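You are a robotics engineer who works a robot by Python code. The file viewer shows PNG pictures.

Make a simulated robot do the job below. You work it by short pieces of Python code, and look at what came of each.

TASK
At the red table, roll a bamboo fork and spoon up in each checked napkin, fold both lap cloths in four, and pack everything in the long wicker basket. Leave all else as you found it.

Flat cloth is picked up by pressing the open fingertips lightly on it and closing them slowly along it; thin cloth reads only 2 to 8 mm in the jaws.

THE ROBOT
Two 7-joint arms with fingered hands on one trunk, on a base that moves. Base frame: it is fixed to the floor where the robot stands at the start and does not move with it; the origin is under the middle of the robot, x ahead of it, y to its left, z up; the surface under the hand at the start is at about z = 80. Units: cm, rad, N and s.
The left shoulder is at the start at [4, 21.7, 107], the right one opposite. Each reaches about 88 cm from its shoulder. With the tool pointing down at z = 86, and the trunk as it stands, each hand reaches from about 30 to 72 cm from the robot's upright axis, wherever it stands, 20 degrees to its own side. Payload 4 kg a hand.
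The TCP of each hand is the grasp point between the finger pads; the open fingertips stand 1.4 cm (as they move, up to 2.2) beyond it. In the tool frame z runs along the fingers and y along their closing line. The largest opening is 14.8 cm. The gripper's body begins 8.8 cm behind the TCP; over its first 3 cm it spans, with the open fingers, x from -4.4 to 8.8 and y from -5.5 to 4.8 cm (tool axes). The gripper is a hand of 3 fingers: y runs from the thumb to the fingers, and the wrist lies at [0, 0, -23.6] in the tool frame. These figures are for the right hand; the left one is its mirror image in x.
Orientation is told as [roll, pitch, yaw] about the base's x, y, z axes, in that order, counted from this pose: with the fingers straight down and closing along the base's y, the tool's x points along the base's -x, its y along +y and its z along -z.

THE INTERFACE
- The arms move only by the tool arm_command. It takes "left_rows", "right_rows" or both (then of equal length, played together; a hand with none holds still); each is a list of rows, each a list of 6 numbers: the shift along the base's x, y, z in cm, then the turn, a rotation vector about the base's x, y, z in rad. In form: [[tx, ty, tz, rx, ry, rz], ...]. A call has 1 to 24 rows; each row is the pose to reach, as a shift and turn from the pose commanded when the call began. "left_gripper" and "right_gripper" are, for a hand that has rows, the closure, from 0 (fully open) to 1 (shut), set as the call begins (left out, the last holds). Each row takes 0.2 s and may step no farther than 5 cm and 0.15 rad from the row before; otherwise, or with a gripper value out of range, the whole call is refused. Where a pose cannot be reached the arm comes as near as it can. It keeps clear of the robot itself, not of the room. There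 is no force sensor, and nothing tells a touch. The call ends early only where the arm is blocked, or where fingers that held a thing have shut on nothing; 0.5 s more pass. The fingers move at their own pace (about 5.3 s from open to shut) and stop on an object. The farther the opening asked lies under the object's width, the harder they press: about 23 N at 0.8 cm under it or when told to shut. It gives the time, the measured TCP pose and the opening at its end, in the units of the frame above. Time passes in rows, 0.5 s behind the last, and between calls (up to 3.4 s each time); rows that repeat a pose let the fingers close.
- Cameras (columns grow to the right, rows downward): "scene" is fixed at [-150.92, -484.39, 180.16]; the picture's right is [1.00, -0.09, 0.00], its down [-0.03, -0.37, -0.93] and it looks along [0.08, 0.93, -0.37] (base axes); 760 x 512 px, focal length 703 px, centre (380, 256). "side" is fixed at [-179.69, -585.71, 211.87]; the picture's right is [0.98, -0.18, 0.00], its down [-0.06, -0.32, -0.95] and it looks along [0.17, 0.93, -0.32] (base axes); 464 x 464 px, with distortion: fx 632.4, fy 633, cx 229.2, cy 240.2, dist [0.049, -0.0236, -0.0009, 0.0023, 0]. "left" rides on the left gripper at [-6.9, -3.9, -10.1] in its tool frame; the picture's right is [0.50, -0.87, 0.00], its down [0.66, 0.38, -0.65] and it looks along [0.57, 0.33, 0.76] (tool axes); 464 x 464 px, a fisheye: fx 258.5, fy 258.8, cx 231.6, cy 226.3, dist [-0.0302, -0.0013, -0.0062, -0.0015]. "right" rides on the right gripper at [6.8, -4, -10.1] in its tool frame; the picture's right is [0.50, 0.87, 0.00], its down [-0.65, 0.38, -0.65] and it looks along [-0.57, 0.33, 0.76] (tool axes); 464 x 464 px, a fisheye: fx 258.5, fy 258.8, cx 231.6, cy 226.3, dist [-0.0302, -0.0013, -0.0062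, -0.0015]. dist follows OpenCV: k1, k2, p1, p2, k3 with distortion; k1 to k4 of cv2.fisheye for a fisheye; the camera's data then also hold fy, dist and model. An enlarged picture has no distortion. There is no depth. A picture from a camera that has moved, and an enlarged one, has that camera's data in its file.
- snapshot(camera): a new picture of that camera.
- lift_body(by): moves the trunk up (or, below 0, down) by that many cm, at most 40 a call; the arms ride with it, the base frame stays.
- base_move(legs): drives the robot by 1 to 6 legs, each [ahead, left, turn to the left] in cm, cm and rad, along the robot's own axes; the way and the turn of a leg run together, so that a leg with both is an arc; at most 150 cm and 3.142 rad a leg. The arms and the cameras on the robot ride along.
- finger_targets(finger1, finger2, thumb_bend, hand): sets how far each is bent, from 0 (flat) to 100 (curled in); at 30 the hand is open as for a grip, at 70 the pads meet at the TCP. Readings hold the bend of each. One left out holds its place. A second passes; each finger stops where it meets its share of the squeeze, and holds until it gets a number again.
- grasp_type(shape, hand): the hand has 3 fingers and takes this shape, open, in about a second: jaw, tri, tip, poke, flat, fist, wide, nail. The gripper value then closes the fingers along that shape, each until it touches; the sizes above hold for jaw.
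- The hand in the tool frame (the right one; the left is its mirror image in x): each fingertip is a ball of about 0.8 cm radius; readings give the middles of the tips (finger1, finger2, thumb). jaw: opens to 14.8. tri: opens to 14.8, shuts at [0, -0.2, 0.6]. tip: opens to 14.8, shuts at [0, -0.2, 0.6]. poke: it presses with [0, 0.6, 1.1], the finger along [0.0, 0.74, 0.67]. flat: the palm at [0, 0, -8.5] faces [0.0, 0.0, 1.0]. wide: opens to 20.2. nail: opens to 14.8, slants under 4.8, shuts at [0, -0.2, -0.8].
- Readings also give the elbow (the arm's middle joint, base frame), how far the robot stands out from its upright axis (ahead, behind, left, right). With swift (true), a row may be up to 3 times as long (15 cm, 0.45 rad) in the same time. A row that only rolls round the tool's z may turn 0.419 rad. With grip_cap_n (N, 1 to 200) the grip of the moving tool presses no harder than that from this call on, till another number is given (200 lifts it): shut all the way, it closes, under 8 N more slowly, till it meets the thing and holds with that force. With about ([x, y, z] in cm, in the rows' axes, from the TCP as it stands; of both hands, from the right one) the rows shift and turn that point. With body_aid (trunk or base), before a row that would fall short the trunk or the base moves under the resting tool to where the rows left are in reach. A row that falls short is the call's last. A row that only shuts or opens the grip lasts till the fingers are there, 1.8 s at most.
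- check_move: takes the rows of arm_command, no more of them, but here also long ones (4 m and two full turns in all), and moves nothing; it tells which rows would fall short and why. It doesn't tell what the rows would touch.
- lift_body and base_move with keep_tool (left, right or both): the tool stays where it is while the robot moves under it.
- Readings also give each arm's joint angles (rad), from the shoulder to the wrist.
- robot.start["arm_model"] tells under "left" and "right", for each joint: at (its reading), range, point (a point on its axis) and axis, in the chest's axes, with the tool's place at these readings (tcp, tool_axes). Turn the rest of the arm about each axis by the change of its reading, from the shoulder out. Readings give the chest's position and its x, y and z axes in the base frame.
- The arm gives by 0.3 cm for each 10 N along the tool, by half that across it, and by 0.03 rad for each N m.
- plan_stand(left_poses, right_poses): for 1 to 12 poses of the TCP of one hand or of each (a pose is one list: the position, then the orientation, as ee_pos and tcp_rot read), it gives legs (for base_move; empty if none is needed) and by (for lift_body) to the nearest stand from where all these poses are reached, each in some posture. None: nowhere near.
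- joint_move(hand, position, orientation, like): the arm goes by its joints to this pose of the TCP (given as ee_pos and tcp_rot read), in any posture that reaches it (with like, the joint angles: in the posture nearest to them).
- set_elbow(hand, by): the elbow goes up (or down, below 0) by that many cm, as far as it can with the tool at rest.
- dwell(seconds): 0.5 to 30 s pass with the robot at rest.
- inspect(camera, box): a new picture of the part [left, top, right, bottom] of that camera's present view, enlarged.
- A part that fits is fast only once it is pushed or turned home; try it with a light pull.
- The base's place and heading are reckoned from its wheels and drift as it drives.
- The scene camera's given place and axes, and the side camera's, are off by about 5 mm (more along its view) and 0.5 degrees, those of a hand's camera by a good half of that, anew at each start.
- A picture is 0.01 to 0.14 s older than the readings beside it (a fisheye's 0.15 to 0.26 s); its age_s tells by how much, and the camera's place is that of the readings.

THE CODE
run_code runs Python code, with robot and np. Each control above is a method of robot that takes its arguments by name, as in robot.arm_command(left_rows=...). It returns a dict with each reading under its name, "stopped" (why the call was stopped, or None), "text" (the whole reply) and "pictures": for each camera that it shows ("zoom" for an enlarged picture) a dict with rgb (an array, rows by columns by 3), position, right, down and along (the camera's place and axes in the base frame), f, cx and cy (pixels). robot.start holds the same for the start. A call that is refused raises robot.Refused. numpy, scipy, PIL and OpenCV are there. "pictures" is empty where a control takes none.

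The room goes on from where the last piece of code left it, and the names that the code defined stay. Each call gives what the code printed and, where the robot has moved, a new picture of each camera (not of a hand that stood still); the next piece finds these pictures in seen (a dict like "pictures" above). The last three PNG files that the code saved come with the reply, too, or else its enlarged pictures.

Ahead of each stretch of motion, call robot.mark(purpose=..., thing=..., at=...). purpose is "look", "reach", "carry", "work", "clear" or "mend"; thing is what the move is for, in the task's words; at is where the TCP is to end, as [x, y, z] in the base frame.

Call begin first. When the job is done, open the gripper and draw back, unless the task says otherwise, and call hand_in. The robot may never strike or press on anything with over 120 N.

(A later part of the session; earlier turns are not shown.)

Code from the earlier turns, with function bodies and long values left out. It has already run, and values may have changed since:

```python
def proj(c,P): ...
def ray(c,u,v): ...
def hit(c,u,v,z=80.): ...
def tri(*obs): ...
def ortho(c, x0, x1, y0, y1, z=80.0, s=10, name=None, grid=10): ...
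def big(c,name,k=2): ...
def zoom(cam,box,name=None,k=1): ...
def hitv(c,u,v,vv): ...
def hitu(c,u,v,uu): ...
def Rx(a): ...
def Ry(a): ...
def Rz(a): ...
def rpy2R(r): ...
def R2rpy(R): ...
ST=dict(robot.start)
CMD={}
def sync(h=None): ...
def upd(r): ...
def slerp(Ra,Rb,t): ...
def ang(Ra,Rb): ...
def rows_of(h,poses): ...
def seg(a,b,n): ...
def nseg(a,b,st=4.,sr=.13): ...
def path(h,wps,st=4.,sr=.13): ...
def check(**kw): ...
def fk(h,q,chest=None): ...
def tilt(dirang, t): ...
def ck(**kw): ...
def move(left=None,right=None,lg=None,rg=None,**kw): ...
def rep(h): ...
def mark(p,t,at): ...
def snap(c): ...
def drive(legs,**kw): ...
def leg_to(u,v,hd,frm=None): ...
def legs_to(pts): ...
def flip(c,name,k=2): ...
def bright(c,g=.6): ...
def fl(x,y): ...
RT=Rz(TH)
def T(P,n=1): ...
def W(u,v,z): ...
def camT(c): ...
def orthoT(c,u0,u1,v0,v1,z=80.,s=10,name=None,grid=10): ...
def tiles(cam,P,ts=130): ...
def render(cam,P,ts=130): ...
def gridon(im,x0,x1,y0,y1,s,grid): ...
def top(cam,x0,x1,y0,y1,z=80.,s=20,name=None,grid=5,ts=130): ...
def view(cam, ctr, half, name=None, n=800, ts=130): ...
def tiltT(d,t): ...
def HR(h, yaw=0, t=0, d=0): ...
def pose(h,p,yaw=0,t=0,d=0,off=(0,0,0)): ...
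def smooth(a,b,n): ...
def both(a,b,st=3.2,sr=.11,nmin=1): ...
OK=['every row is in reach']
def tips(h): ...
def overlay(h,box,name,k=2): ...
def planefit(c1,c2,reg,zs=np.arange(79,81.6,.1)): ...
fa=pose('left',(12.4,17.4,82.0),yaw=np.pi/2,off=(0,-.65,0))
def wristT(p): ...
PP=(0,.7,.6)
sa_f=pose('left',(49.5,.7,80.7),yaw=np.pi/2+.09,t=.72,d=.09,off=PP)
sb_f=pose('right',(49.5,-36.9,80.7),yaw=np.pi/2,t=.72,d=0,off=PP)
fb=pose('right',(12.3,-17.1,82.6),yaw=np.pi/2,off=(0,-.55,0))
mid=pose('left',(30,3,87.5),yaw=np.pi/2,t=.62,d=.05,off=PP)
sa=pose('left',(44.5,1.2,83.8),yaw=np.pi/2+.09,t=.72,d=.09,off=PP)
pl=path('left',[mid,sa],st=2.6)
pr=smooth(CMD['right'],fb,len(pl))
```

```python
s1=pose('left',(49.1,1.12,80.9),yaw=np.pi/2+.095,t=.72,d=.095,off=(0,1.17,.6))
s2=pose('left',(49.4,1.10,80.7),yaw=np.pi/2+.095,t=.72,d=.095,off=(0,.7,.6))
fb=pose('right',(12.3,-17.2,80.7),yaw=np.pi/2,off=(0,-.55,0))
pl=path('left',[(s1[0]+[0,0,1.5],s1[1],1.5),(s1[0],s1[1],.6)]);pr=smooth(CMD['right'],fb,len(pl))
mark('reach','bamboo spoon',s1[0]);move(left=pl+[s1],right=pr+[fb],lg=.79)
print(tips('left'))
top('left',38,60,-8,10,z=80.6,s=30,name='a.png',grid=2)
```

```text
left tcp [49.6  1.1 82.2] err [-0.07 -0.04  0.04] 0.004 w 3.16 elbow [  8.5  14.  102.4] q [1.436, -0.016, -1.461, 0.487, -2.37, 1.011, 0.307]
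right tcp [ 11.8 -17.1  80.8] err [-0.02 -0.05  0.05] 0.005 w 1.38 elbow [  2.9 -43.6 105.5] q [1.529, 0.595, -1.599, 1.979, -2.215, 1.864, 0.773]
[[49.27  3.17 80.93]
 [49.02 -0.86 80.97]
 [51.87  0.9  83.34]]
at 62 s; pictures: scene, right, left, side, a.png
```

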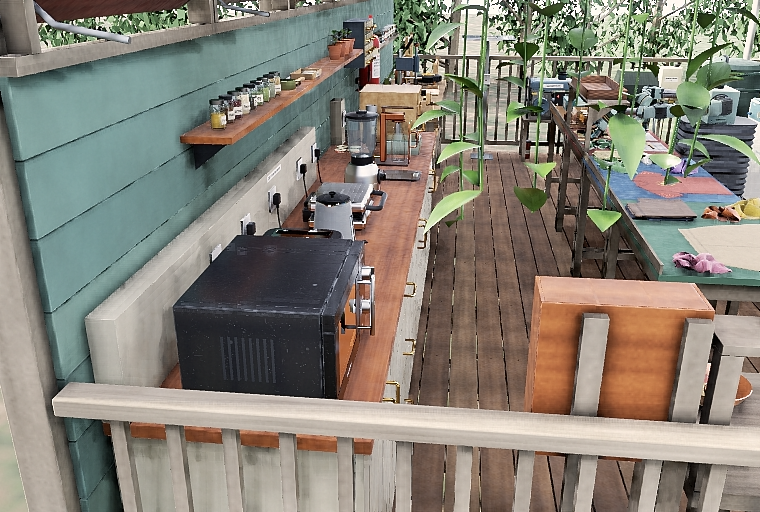

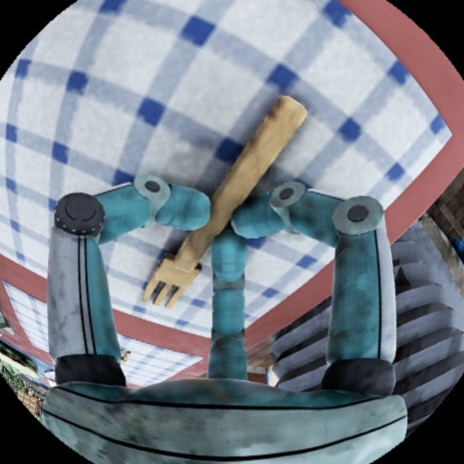

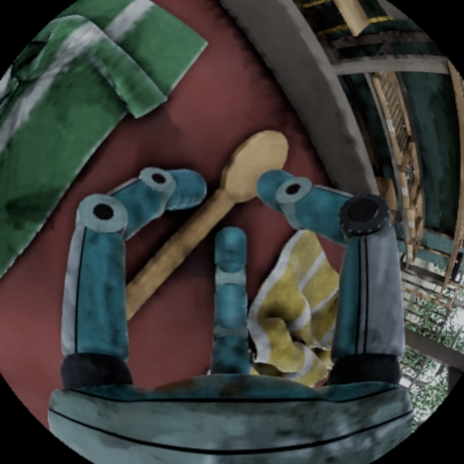

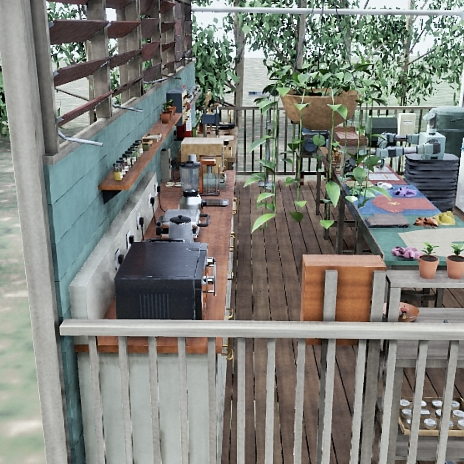

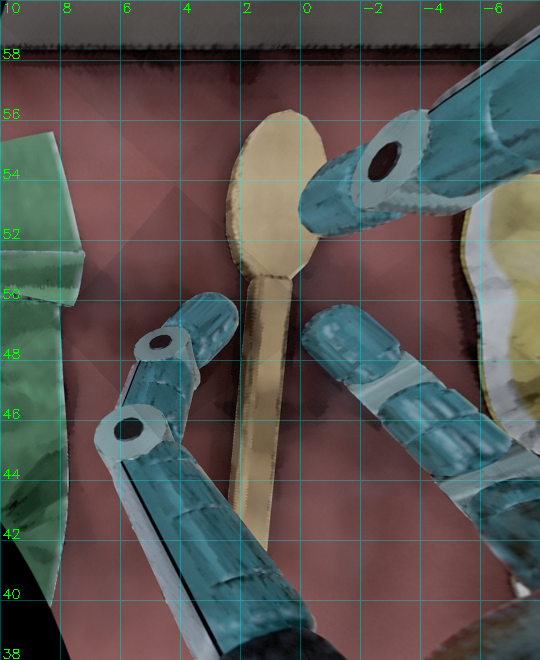

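```python
s2=pose('left',(49.2,1.10,80.62),yaw=np.pi/2+.095,t=.72,d=.095,off=(0,.7,.6))
mark('reach','bamboo spoon',s2[0]);move(left=seg(s1,s2,2)+[s2]*5,right=[fb]*7,lg=1,rg=.76,grip_cap_n=6)
print(tips('left'),ST['left_bend'],ST['left_fingertips'])
overlay('left',[150,110,320,280],'a.png')
```

```text
left tcp [49.4  1.2 81.6] err [-0.09 -0.12  0.08] 0.003 w 0.68 elbow [  8.5  14.6 102. ] q [1.428, 0.002, -1.47, 0.529, -2.388, 1.012, 0.34]
right tcp [ 11.8 -17.1  80.8] err [-0.03 -0.06  0.06] 0.005 w 3.48 elbow [  2.9 -43.6 105.5] q [1.529, 0.595, -1.599, 1.979, -2.215, 1.864, 0.773]
[[49.54  2.41 80.9 ]
 [49.34  0.   80.94]
 [50.06  1.12 81.65]] [68.0, 68.0, 71.0] [[-1.19, 0.44, 0.56], [1.22, 0.39, 0.55], [0.04, -0.54, 0.42]]
at 64 s; pictures: scene, right, left, side, a.png
```

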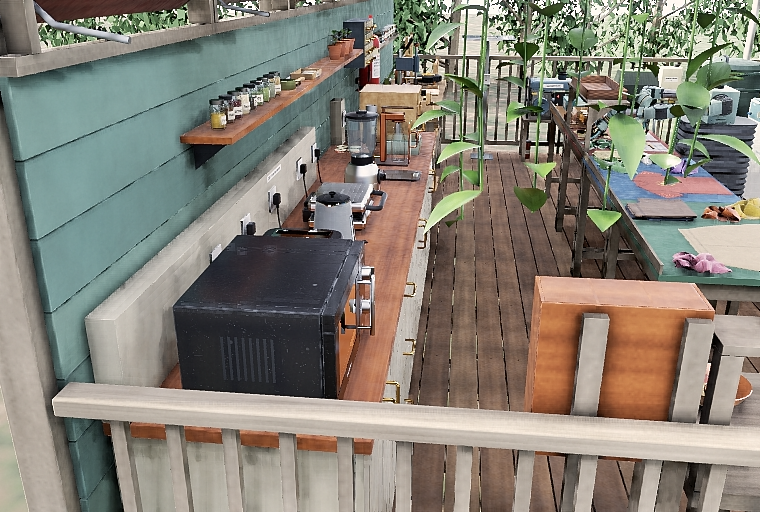

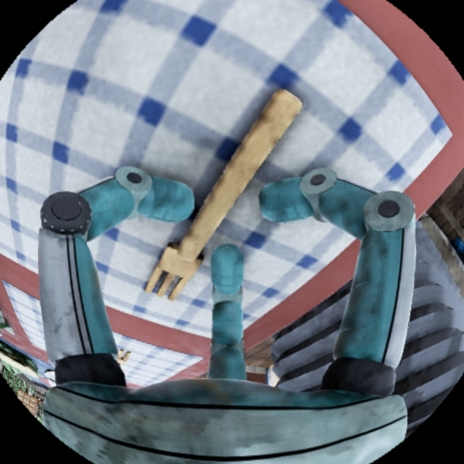

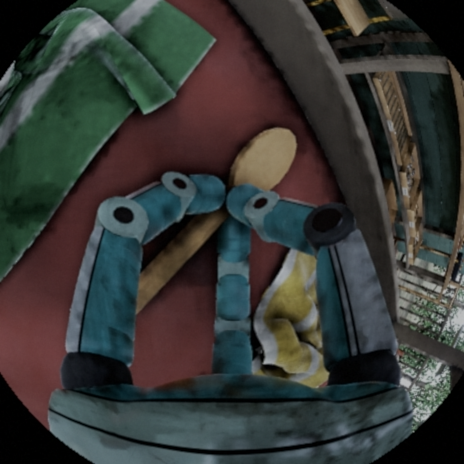

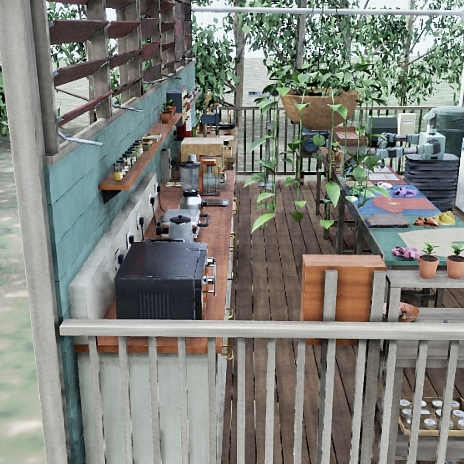

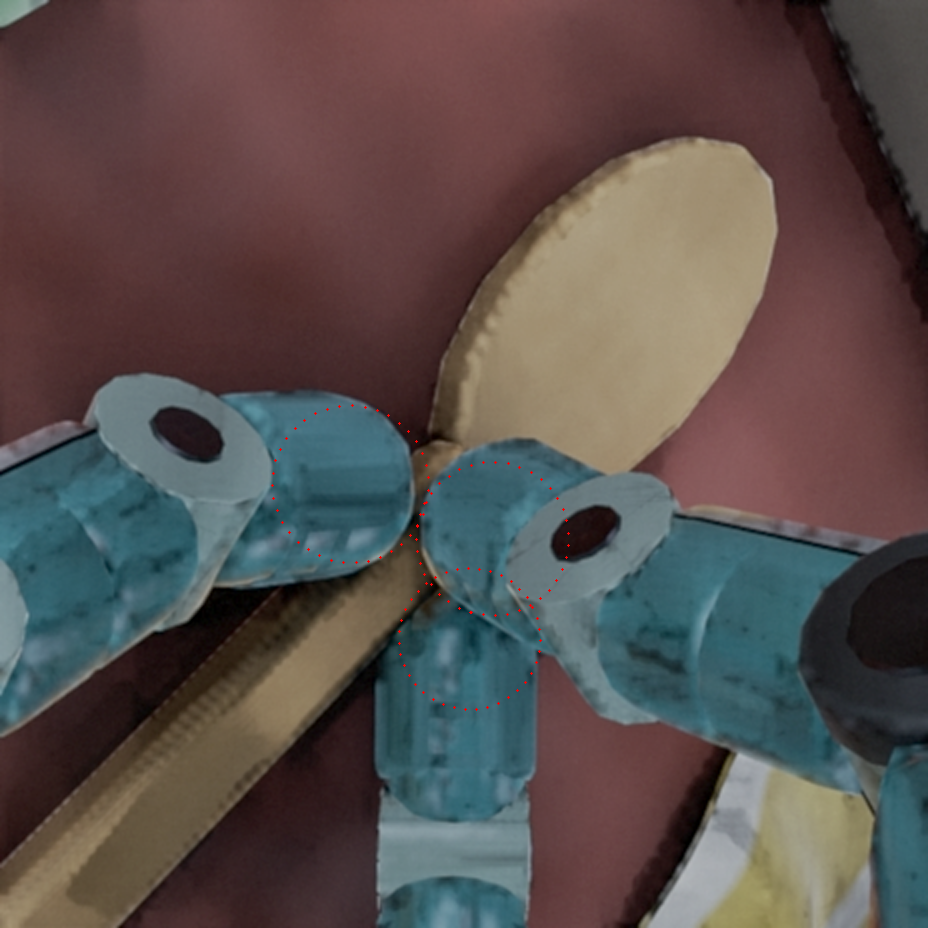

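```python
PS=(0,.45,.55)
s3=pose('left',(48.6,1.2,83),yaw=np.pi/2+.095,t=.72,d=.095,off=PS)
s4=pose('left',(40,2,84.8),yaw=np.pi/2+.095,t=.72,d=.095,off=PS)
pl=path('left',[(s3[0],s3[1],.7),(s4[0],s4[1],2.2)])
rm=pose('right',(18,-24,87),yaw=np.pi/2,t=.2)
pr=path('right',[(fb[0]+[0,0,3],None,1.2),(rm[0],rm[1],2.5)])
mark('carry','bamboo spoon',s4[0]);move(left=pl,right=pr)
print(tips('left'))
top('left',28,52,-8,10,z=84.6,s=30,name='a.png',grid=2)
top('right',0,25,-32,-2,z=80.4,s=28,name='b.png',grid=2)
```

```text
left tcp [40.   2.1 85.5] err [-0.04 -0.12  0.02] 0.003 w 0.7 elbow [  8.1  26.4 105. ] q [1.52, 0.326, -1.6, 1.363, -2.628, 1.346, 0.75]
right tcp [ 18.  -24.   87.1] err [ 0.01 -0.04  0.1 ] 0.008 w 3.48 elbow [ -0.4 -48.3 109.6] q [1.667, 0.75, -1.59, 1.944, -2.25, 1.829, 0.593]
[[40.14  3.3  84.82]
 [39.86  0.9  84.76]
 [40.67  2.02 85.57]]
at 66 s; pictures: scene, right, left, side, a.png, b.png
```

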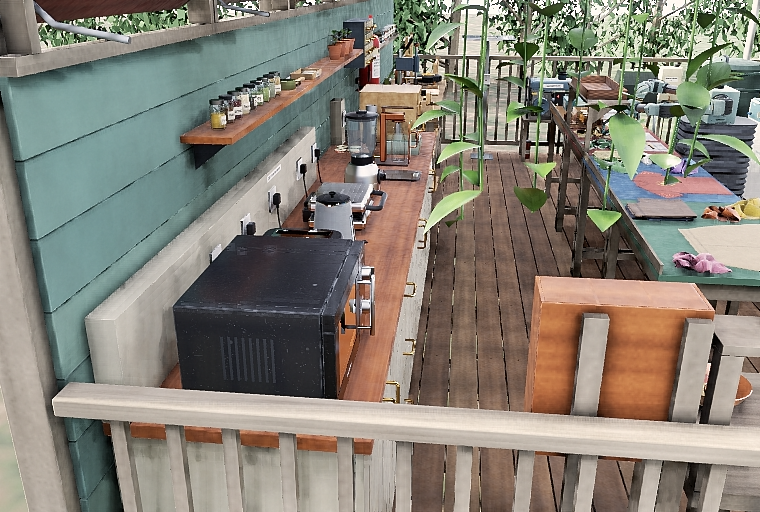

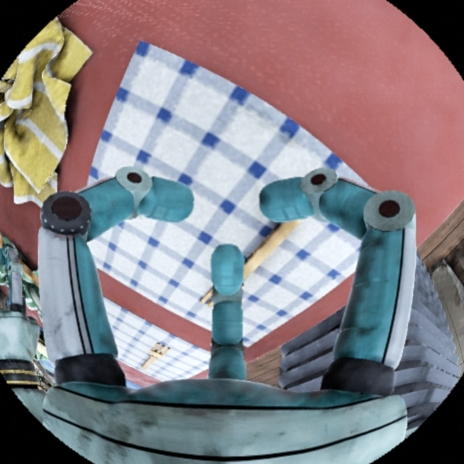

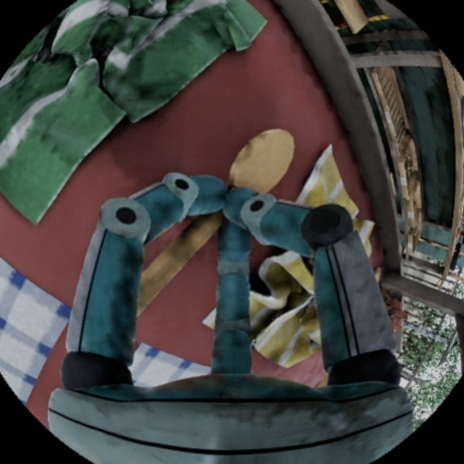

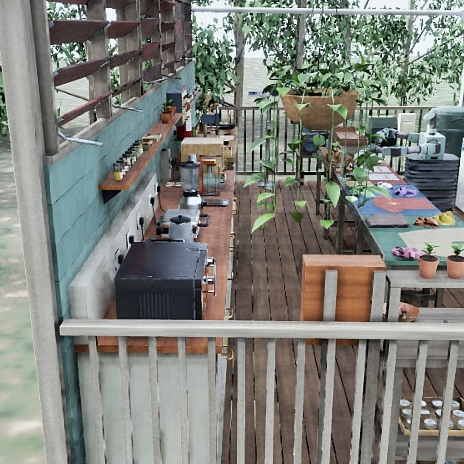

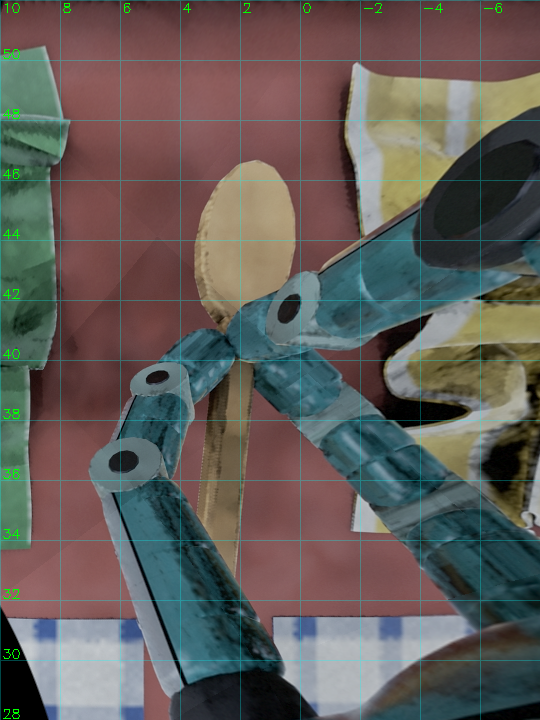

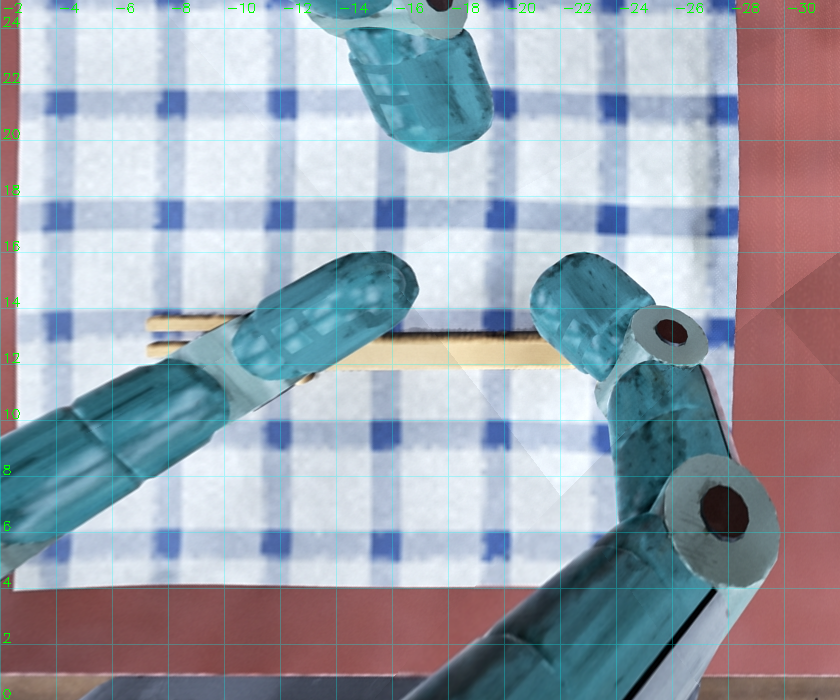

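```python
mark('reach','bamboo spoon',W(44.5,-36.9,84.5))
upd(robot.grasp_type(shape='jaw',hand='right'))
sp=pose('left',(12.2,15.3,83.6),yaw=np.pi,t=.72,d=np.pi/2,off=PS)
sm=pose('left',(28,7,86),yaw=np.pi/2+.55,t=.72,d=.55,off=PS)
pl=path('left',[sm,sp],st=2.4,sr=.1)
rb0=pose('right',(29,-34,89),yaw=np.pi/2,t=.6,off=PP);rb=pose('right',(44.5,-36.7,83.8),yaw=np.pi/2,t=.72,off=PP)
pr=seg(CMD['right'],rb0,10)+seg(rb0,rb,len(pl)-10)
c_=ck(left=pl,right=pr);print(len(pl),c_)
if c_==OK:
    mark('carry','bamboo spoon',sp[0]);move(left=pl,right=pr,rg=.74)
    top('right',30,62,-52,-27,z=80.6,s=26,name='a.png',grid=2)
    top('left',2,22,2,30,z=80.8,s=30,name='b.png',grid=2)
    top('left',2,22,2,30,z=83.4,s=30,name='c.png',grid=2)
```

```text
17 ['every row is in reach']
left tcp [12.2 15.4 84.3] err [-0.03 -0.1  -0.02] 0.004 w 0.7 elbow [ -8.6  49.6 104.7] q [1.435, 1.126, -1.56, 1.941, -1.426, 1.157, -1.241]
right tcp [ 44.6 -36.6  84.8] err [-0.04 -0.12  0.04] 0.005 w 3.83 elbow [  2.1 -44.6 103.1] q [1.426, 0.625, -1.424, 1.052, -2.318, 1.066, 0.227]
at 72 s; pictures: scene, right, left, side, a.png, b.png, c.png
```

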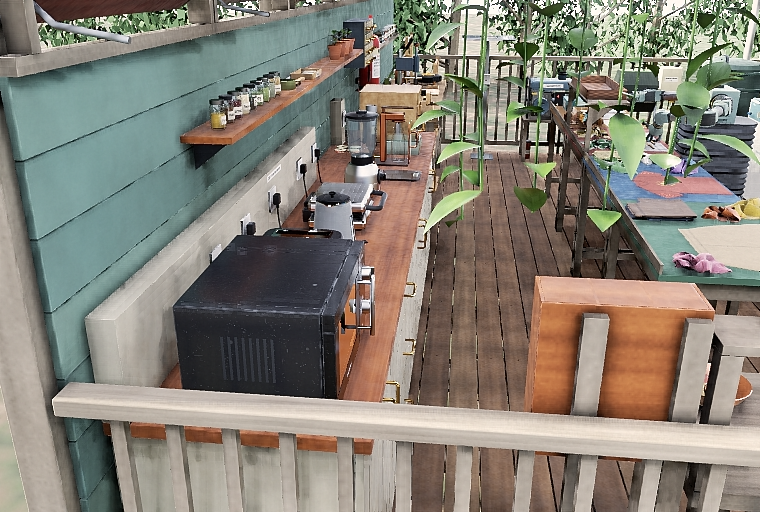

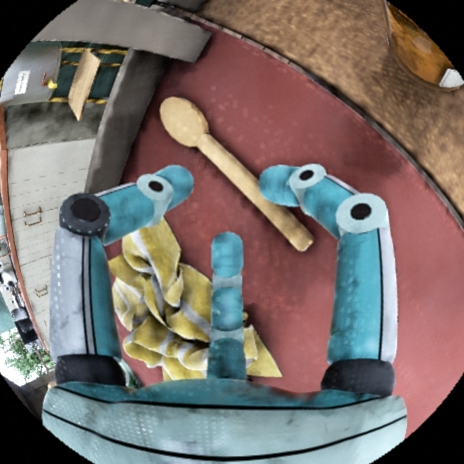

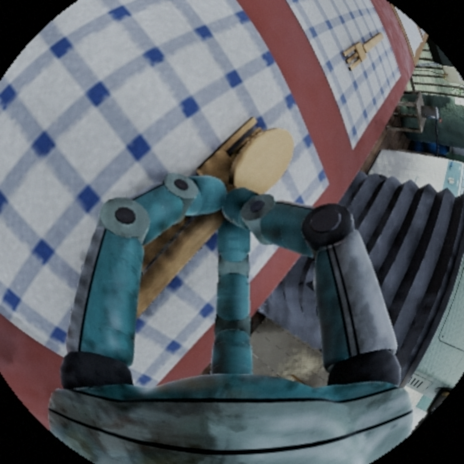

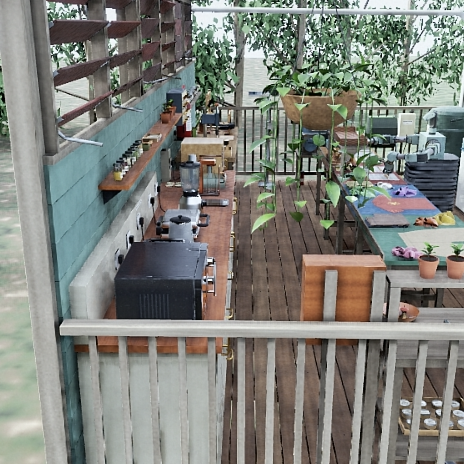

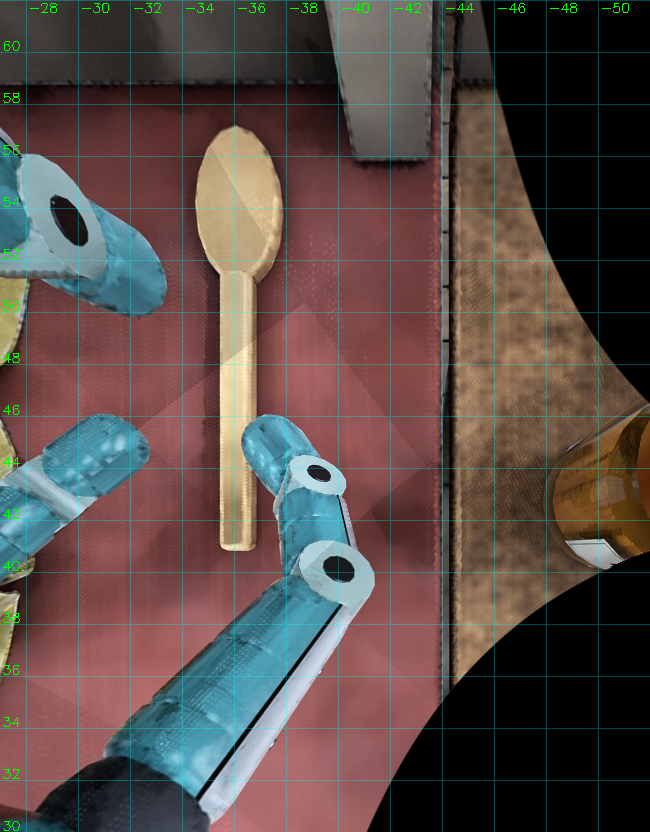

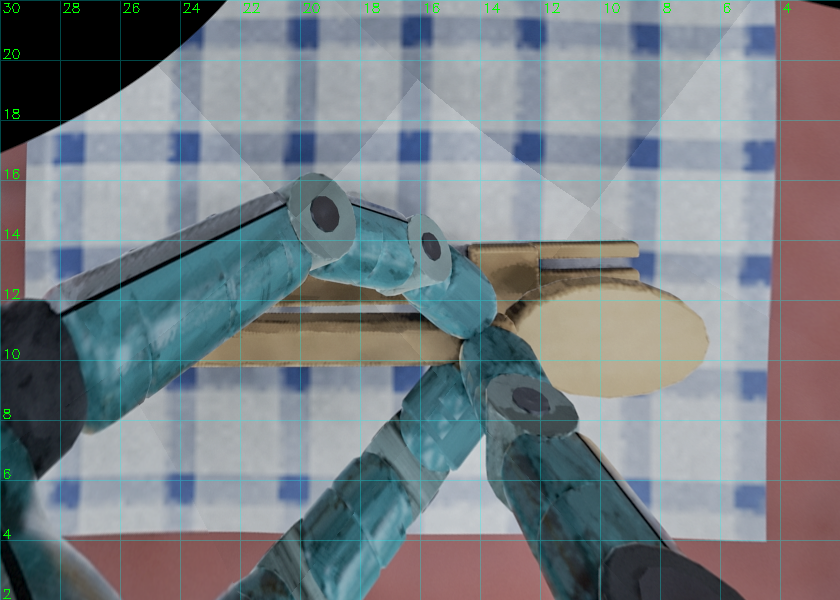

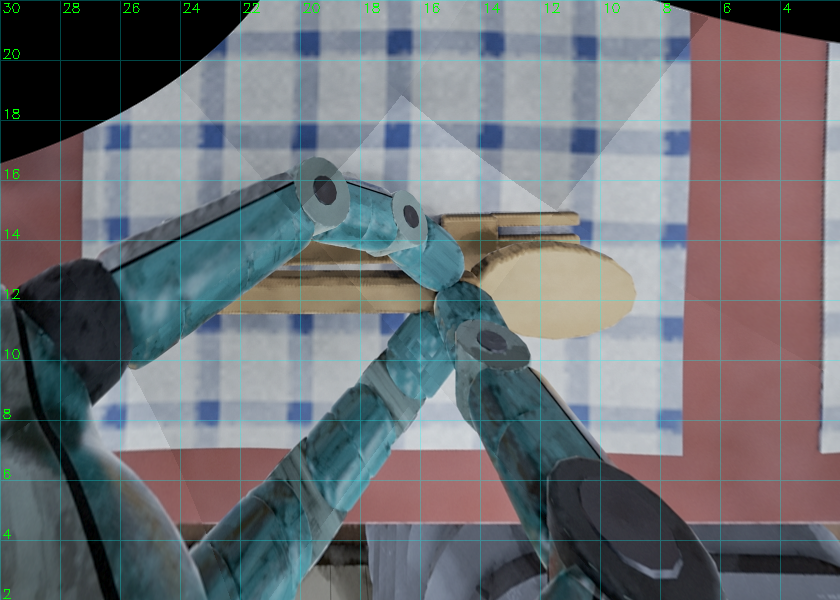

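```python
sp=pose('left',(12.45,15.2,81.95),yaw=np.pi,t=.72,d=np.pi/2,off=PS)
s1=pose('right',(49.5,-36.2,80.9),yaw=np.pi/2,t=.72,off=(0,1.17,.6))
s2=pose('right',(49.6,-36.2,80.62),yaw=np.pi/2,t=.72,off=(0,.7,.6))
pr=path('right',[(s1[0]+[0,0,1.5],s1[1],1.5),(s1[0],s1[1],.6)]);pl=smooth(CMD['left'],sp,len(pr))
mark('reach','bamboo spoon',s1[0]);move(left=pl+[sp],right=pr+[s1],rg=.79)
print(tips('right'),tips('left'))
top('right',38,60,-45,-27,z=80.6,s=30,name='a.png',grid=2)
top('left',2,22,2,30,z=81.4,s=30,name='b.png',grid=2)
```

```text
left tcp [12.5 15.3 82.6] err [-0.08 -0.1  -0.05] 0.004 w 0.73 elbow [ -8.3  49.4 104. ] q [1.398, 1.114, -1.567, 1.922, -1.431, 1.127, -1.255]
right tcp [ 50.  -36.2  82.2] err [ 0.01 -0.01  0.04] 0.002 w 3.05 elbow [  6.4 -34.8 102.3] q [1.414, 0.33, -1.328, 0.419, -2.1, 0.923, -0.164]
[[ 49.57 -38.14  80.92]
 [ 49.49 -34.17  80.9 ]
 [ 52.16 -36.17  83.21]] [[13.69 15.33 81.94]
 [11.25 15.32 81.97]
 [12.49 14.8  82.82]]
at 75 s; pictures: scene, right, left, side, a.png, b.png
```

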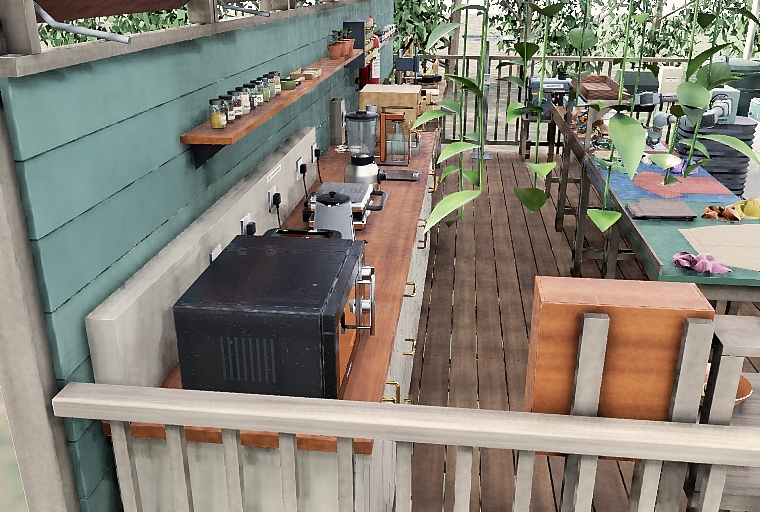

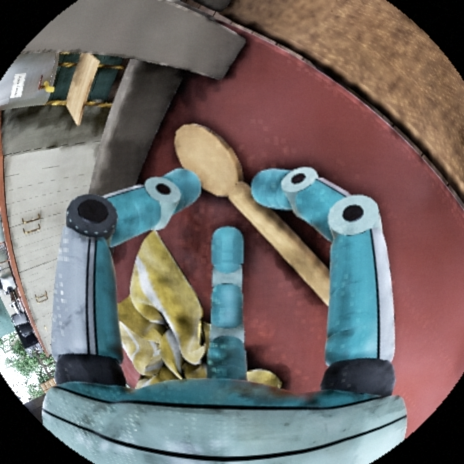

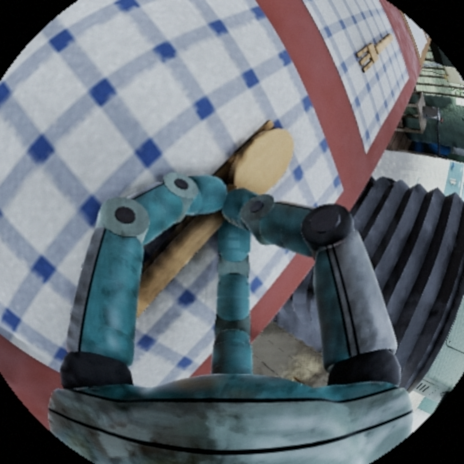

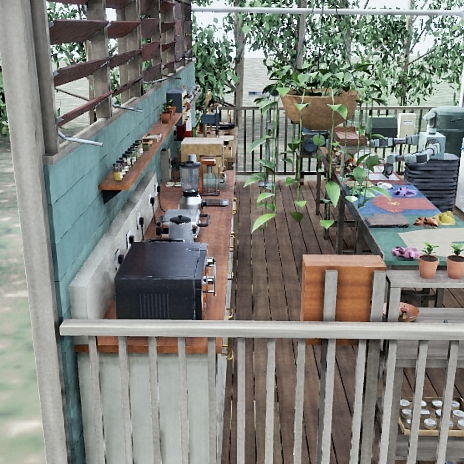

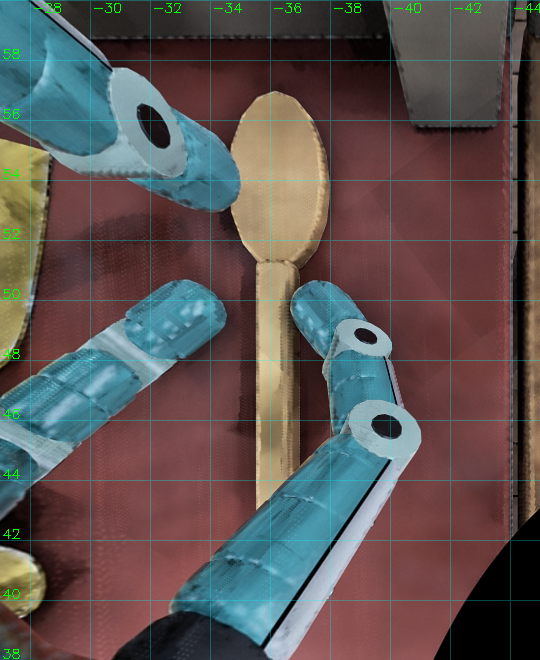

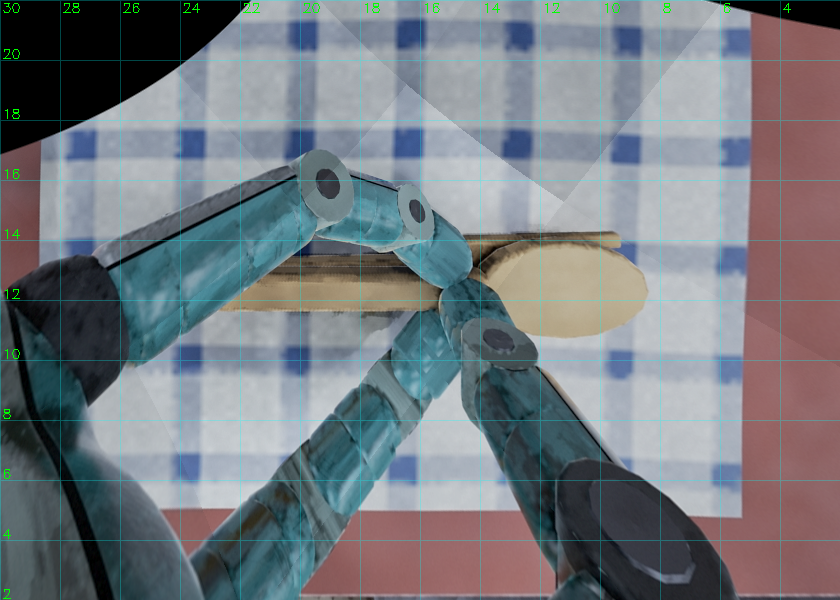

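```python
sp=pose('left',(12.45,15.2,81.85),yaw=np.pi,t=.72,d=np.pi/2,off=PS)
mark('reach','bamboo spoon',s2[0]);move(right=seg(s1,s2,2)+[s2]*5,left=[sp]*7,rg=1,lg=.8,grip_cap_n=6)
print(tips('right'))
s3=pose('right',(49,-36.2,83),yaw=np.pi/2,t=.72,off=PS)
s4=pose('right',(40,-35.8,84.8),yaw=np.pi/2,t=.72,off=PS)
pr=path('right',[(s3[0],s3[1],.7),(s4[0],s4[1],2.2)])
lm=pose('left',(11,21,88),yaw=np.pi-.4,t=.45,d=np.pi/2)
pl=path('left',[(sp[0]+[0,0,2.4],None,.8),(lm[0],lm[1],2.5)],sr=.1)
if ST['right_width']>.35:
    mark('carry','bamboo spoon',s4[0]);move(left=pl,right=pr)
top('right',28,52,-45,-27,z=84.6,s=30,name='a.png',grid=2)
top('left',0,24,2,32,z=80.9,s=30,name='b.png',grid=2)
```

```text
left tcp [12.5 15.3 82.5] err [-0.04 -0.08 -0.03] 0.004 w 2.92 elbow [ -8.3  49.4 103.9] q [1.396, 1.112, -1.567, 1.922, -1.433, 1.126, -1.253]
right tcp [ 49.7 -36.2  81.6] err [ 0.03 -0.05  0.04] 0.005 w 0.65 elbow [  6.2 -35.5 101.9] q [1.401, 0.351, -1.339, 0.466, -2.115, 0.918, -0.124]
[[ 49.8  -37.26  80.91]
 [ 49.69 -34.98  80.91]
 [ 50.34 -36.17  81.7 ]]
left tcp [11.  21.1 88. ] err [-0.03 -0.09  0.  ] 0.003 w 2.89 elbow [ -9.7  50.3 108.5] q [1.655, 1.166, -1.607, 1.997, -1.653, 1.492, -0.796]
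right tcp [ 39.9 -35.8  85.5] err [ 0.03 -0.04 -0.  ] 0.004 w 0.57 elbow [ -0.8 -48.5 103.7] q [1.438, 0.757, -1.463, 1.363, -2.428, 1.148, 0.4]
at 80 s; pictures: scene, right, left, side, a.png, b.png
```

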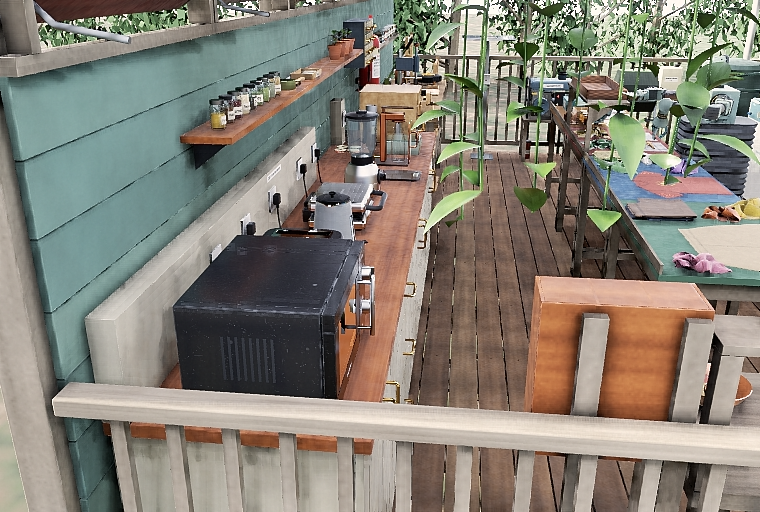

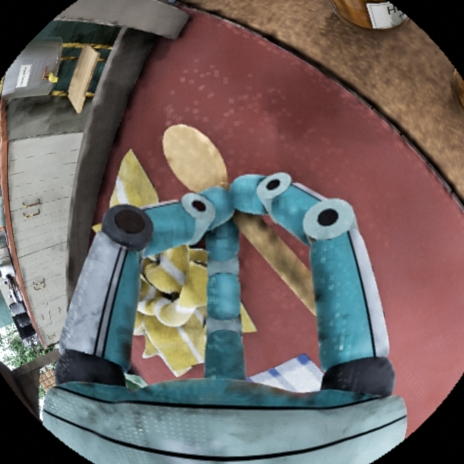

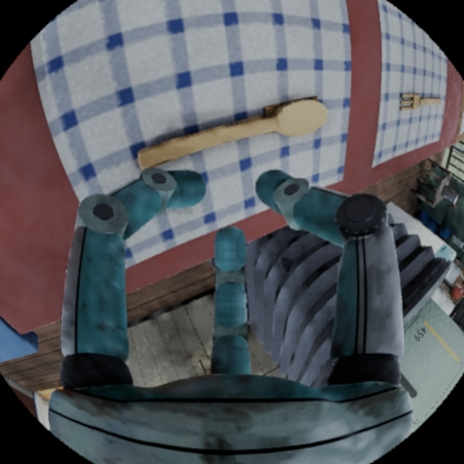

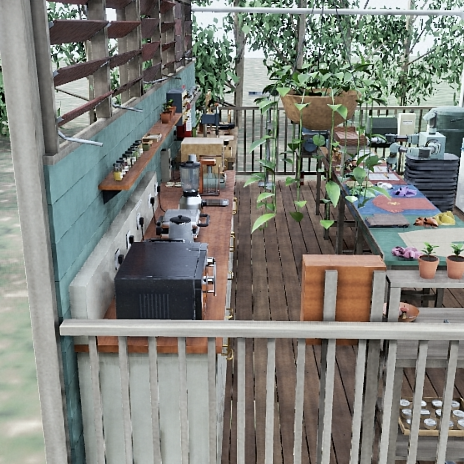

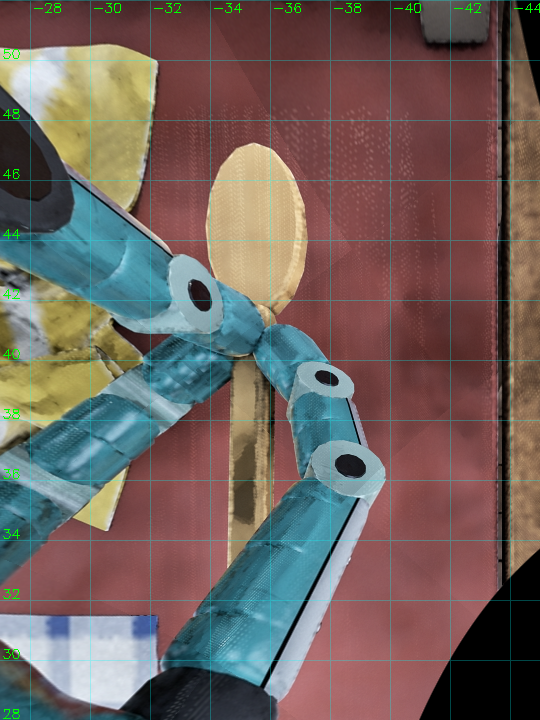

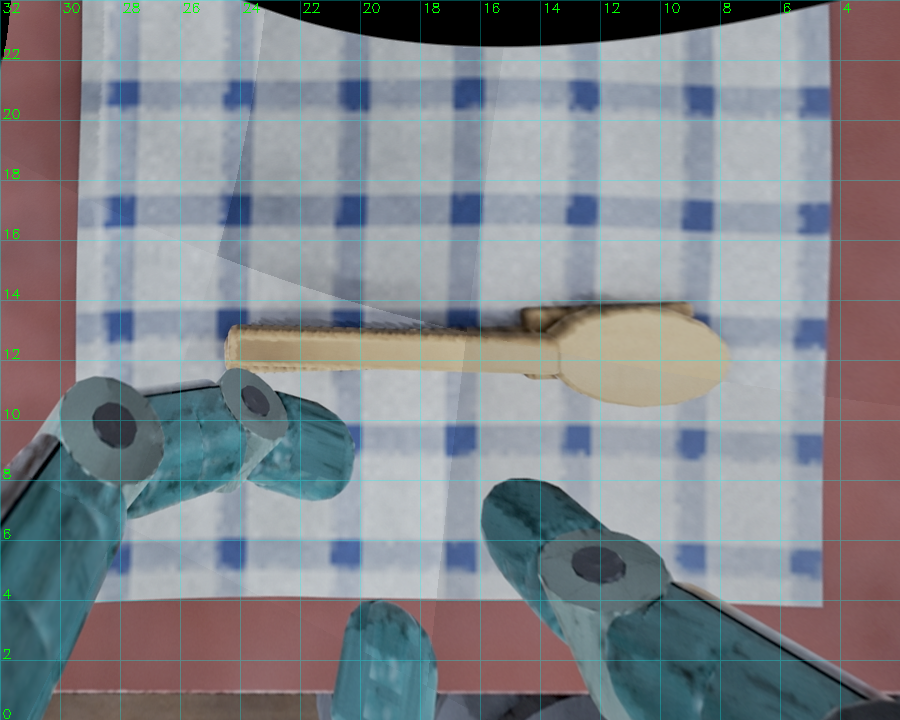

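```python
sp=pose('right',(12.3,-14.7,83.4),yaw=np.pi,t=.72,d=np.pi/2,off=PS)
sm=pose('right',(28,-28,86),yaw=np.pi/2+.55,t=.72,d=.55,off=PS)
pr=path('right',[sm,sp],st=2.4,sr=.1)
TL=.5
def cp(h,p,r=.7,t=TL,yaw=0,tf=0):
    # pair pinch, closing along X; p = midpoint of the two lower tips, r = their radial place
    R=RT@Rz(yaw)@tiltT(0,tf)@RT.T@HR(h,np.pi,t,np.pi/2);return (W(*p)-R@np.array([0,r/2,.6]),R)
lh=cp('left',(6.3,27.8,84),2.65)
pl=smooth(CMD['left'],lh,len(pr))
c_=ck(left=pl,right=pr);print(len(pl),c_)
if c_==OK:
    mark('carry','bamboo spoon',sp[0]);move(left=pl,right=pr,lg=.75)
    top('right',2,22,-30,-2,z=80.8,s=30,name='b.png',grid=2)
    top('right',2,22,-30,-2,z=83.2,s=30,name='c.png',grid=2)
```

```text
17 ['every row is in reach']
left tcp [ 6.3 27.  85.1] err [-0.05 -0.09 -0.03] 0.007 w 3.48 elbow [-17.2  53.5 107.3] q [1.656, 1.389, -1.703, 2.049, -1.583, 1.44, -1.382]
right tcp [ 12.3 -14.7  84.2] err [-0.01 -0.07  0.04] 0.005 w 0.54 elbow [ -4.7 -52.5 102.8] q [1.396, 0.909, -1.496, 1.96, -1.562, 1.119, -0.997]
at 84 s; pictures: scene, right, left, side, b.png, c.png
```

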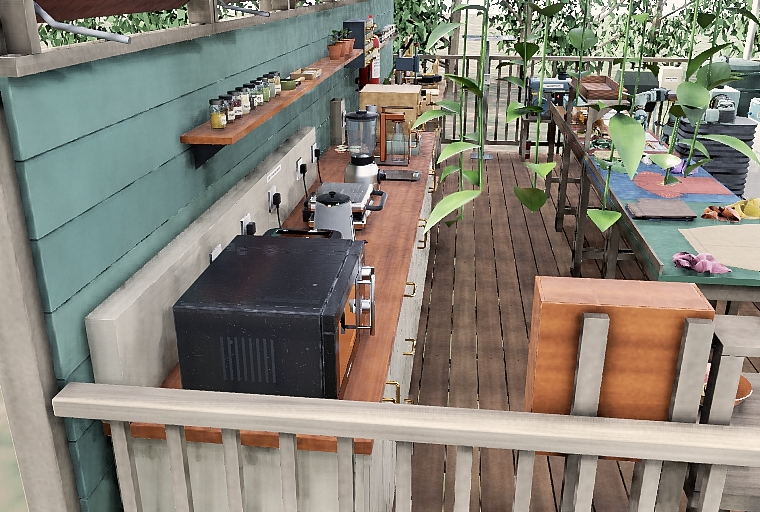

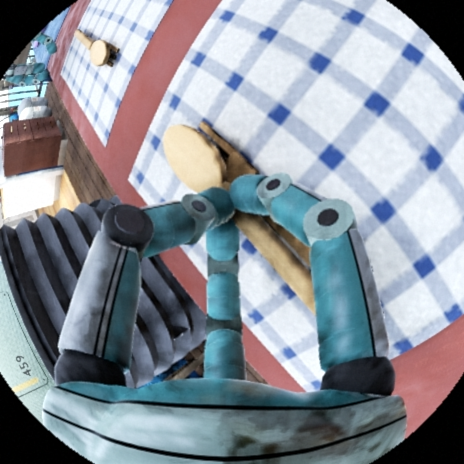

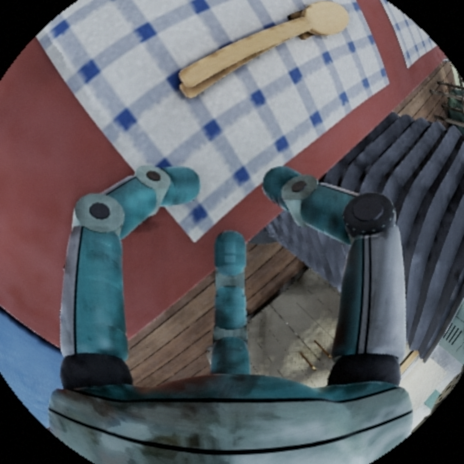

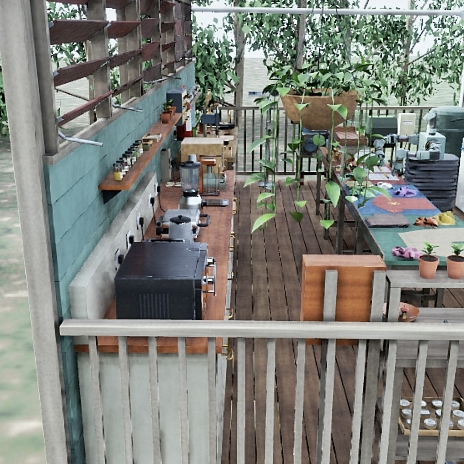

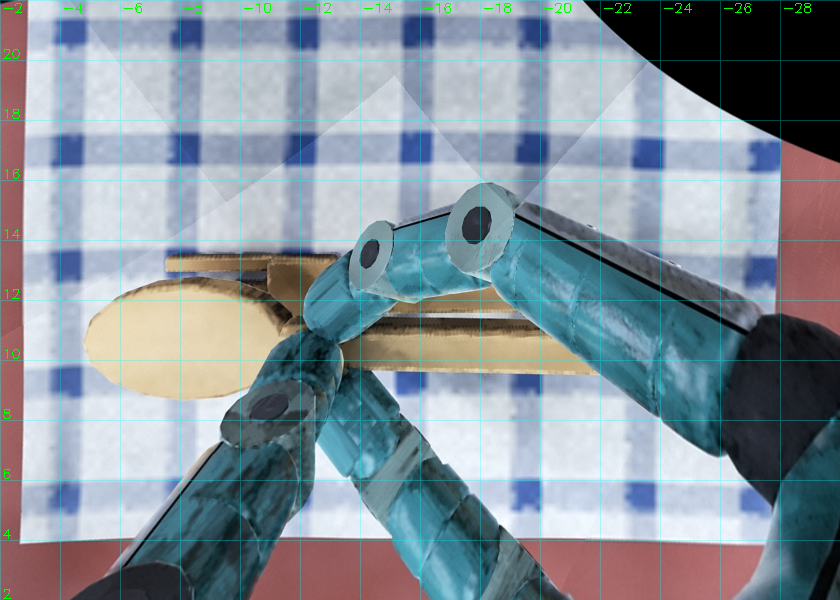

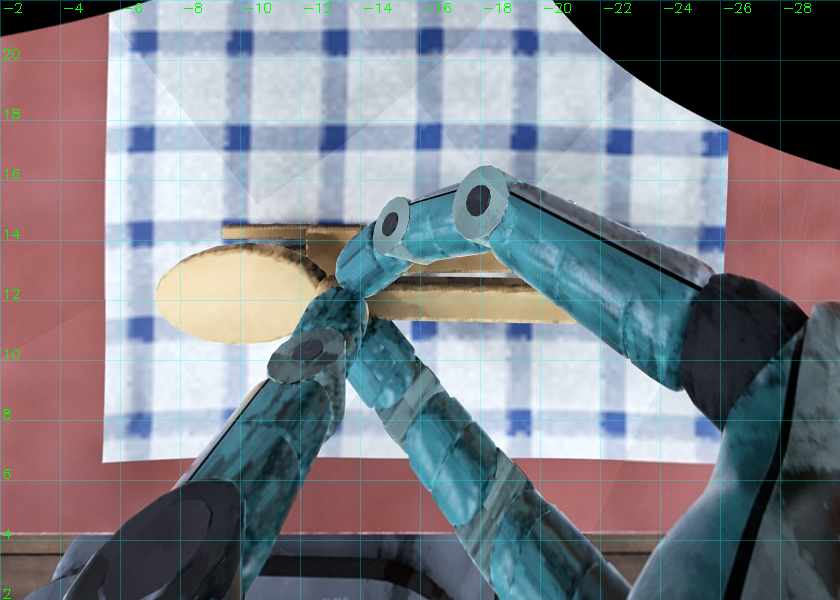

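```python
sp=pose('right',(12.45,-14.9,81.85),yaw=np.pi+.02,t=.72,d=np.pi/2+.02,off=PS)
mark('carry','bamboo spoon',sp[0]);move(right=smooth(CMD['right'],sp,4))
move(right=[sp]*3,rg=.75)
rh=cp('right',(6.3,5.2,84),2.65);rm=cp('right',(9.5,-6,86),2.65,t=.6)
pr=path('right',[(sp[0]+[0,0,2.4],None,.8),(rm[0],rm[1],2.5),(rh[0],rh[1],2.5)],sr=.1)
c_=ck(right=pr);print(c_)
if c_==OK:
    mark('reach','checked napkin',rh[0]);move(right=pr)
    top('left',0,20,2,34,z=80.2,s=30,name='a.png',grid=2)
    top('right',0,20,-12,20,z=80.2,s=30,name='b.png',grid=2)
    print(tips('left'),tips('right'))
```

```text
right tcp [ 12.4 -14.8  82.6] err [ 0.05 -0.1   0.03] 0.004 w 0.54 elbow [ -4.7 -52.3 102. ] q [1.367, 0.902, -1.504, 1.936, -1.559, 1.11, -1.044]
right tcp [ 12.4 -14.8  82.5] err [ 0.01 -0.08 -0.02] 0.004 w 3.59 elbow [ -4.6 -52.3 102. ] q [1.365, 0.902, -1.504, 1.934, -1.56, 1.11, -1.044]
['every row is in reach']
right tcp [ 6.3  6.1 85.1] err [-0.   -0.06 -0.02] 0.006 w 3.59 elbow [  7.2 -33.1 106.7] q [1.569, 0.286, -1.602, 2.025, -2.007, 1.23, -0.176]
[[ 8.6  27.88 84.01]
 [ 4.02 27.92 83.98]
 [ 6.39 24.39 85.84]] [[ 8.61  5.31 83.94]
 [ 4.    5.28 83.95]
 [ 6.23  8.66 85.8 ]]
at 91 s; pictures: scene, right, side, a.png, b.png
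```

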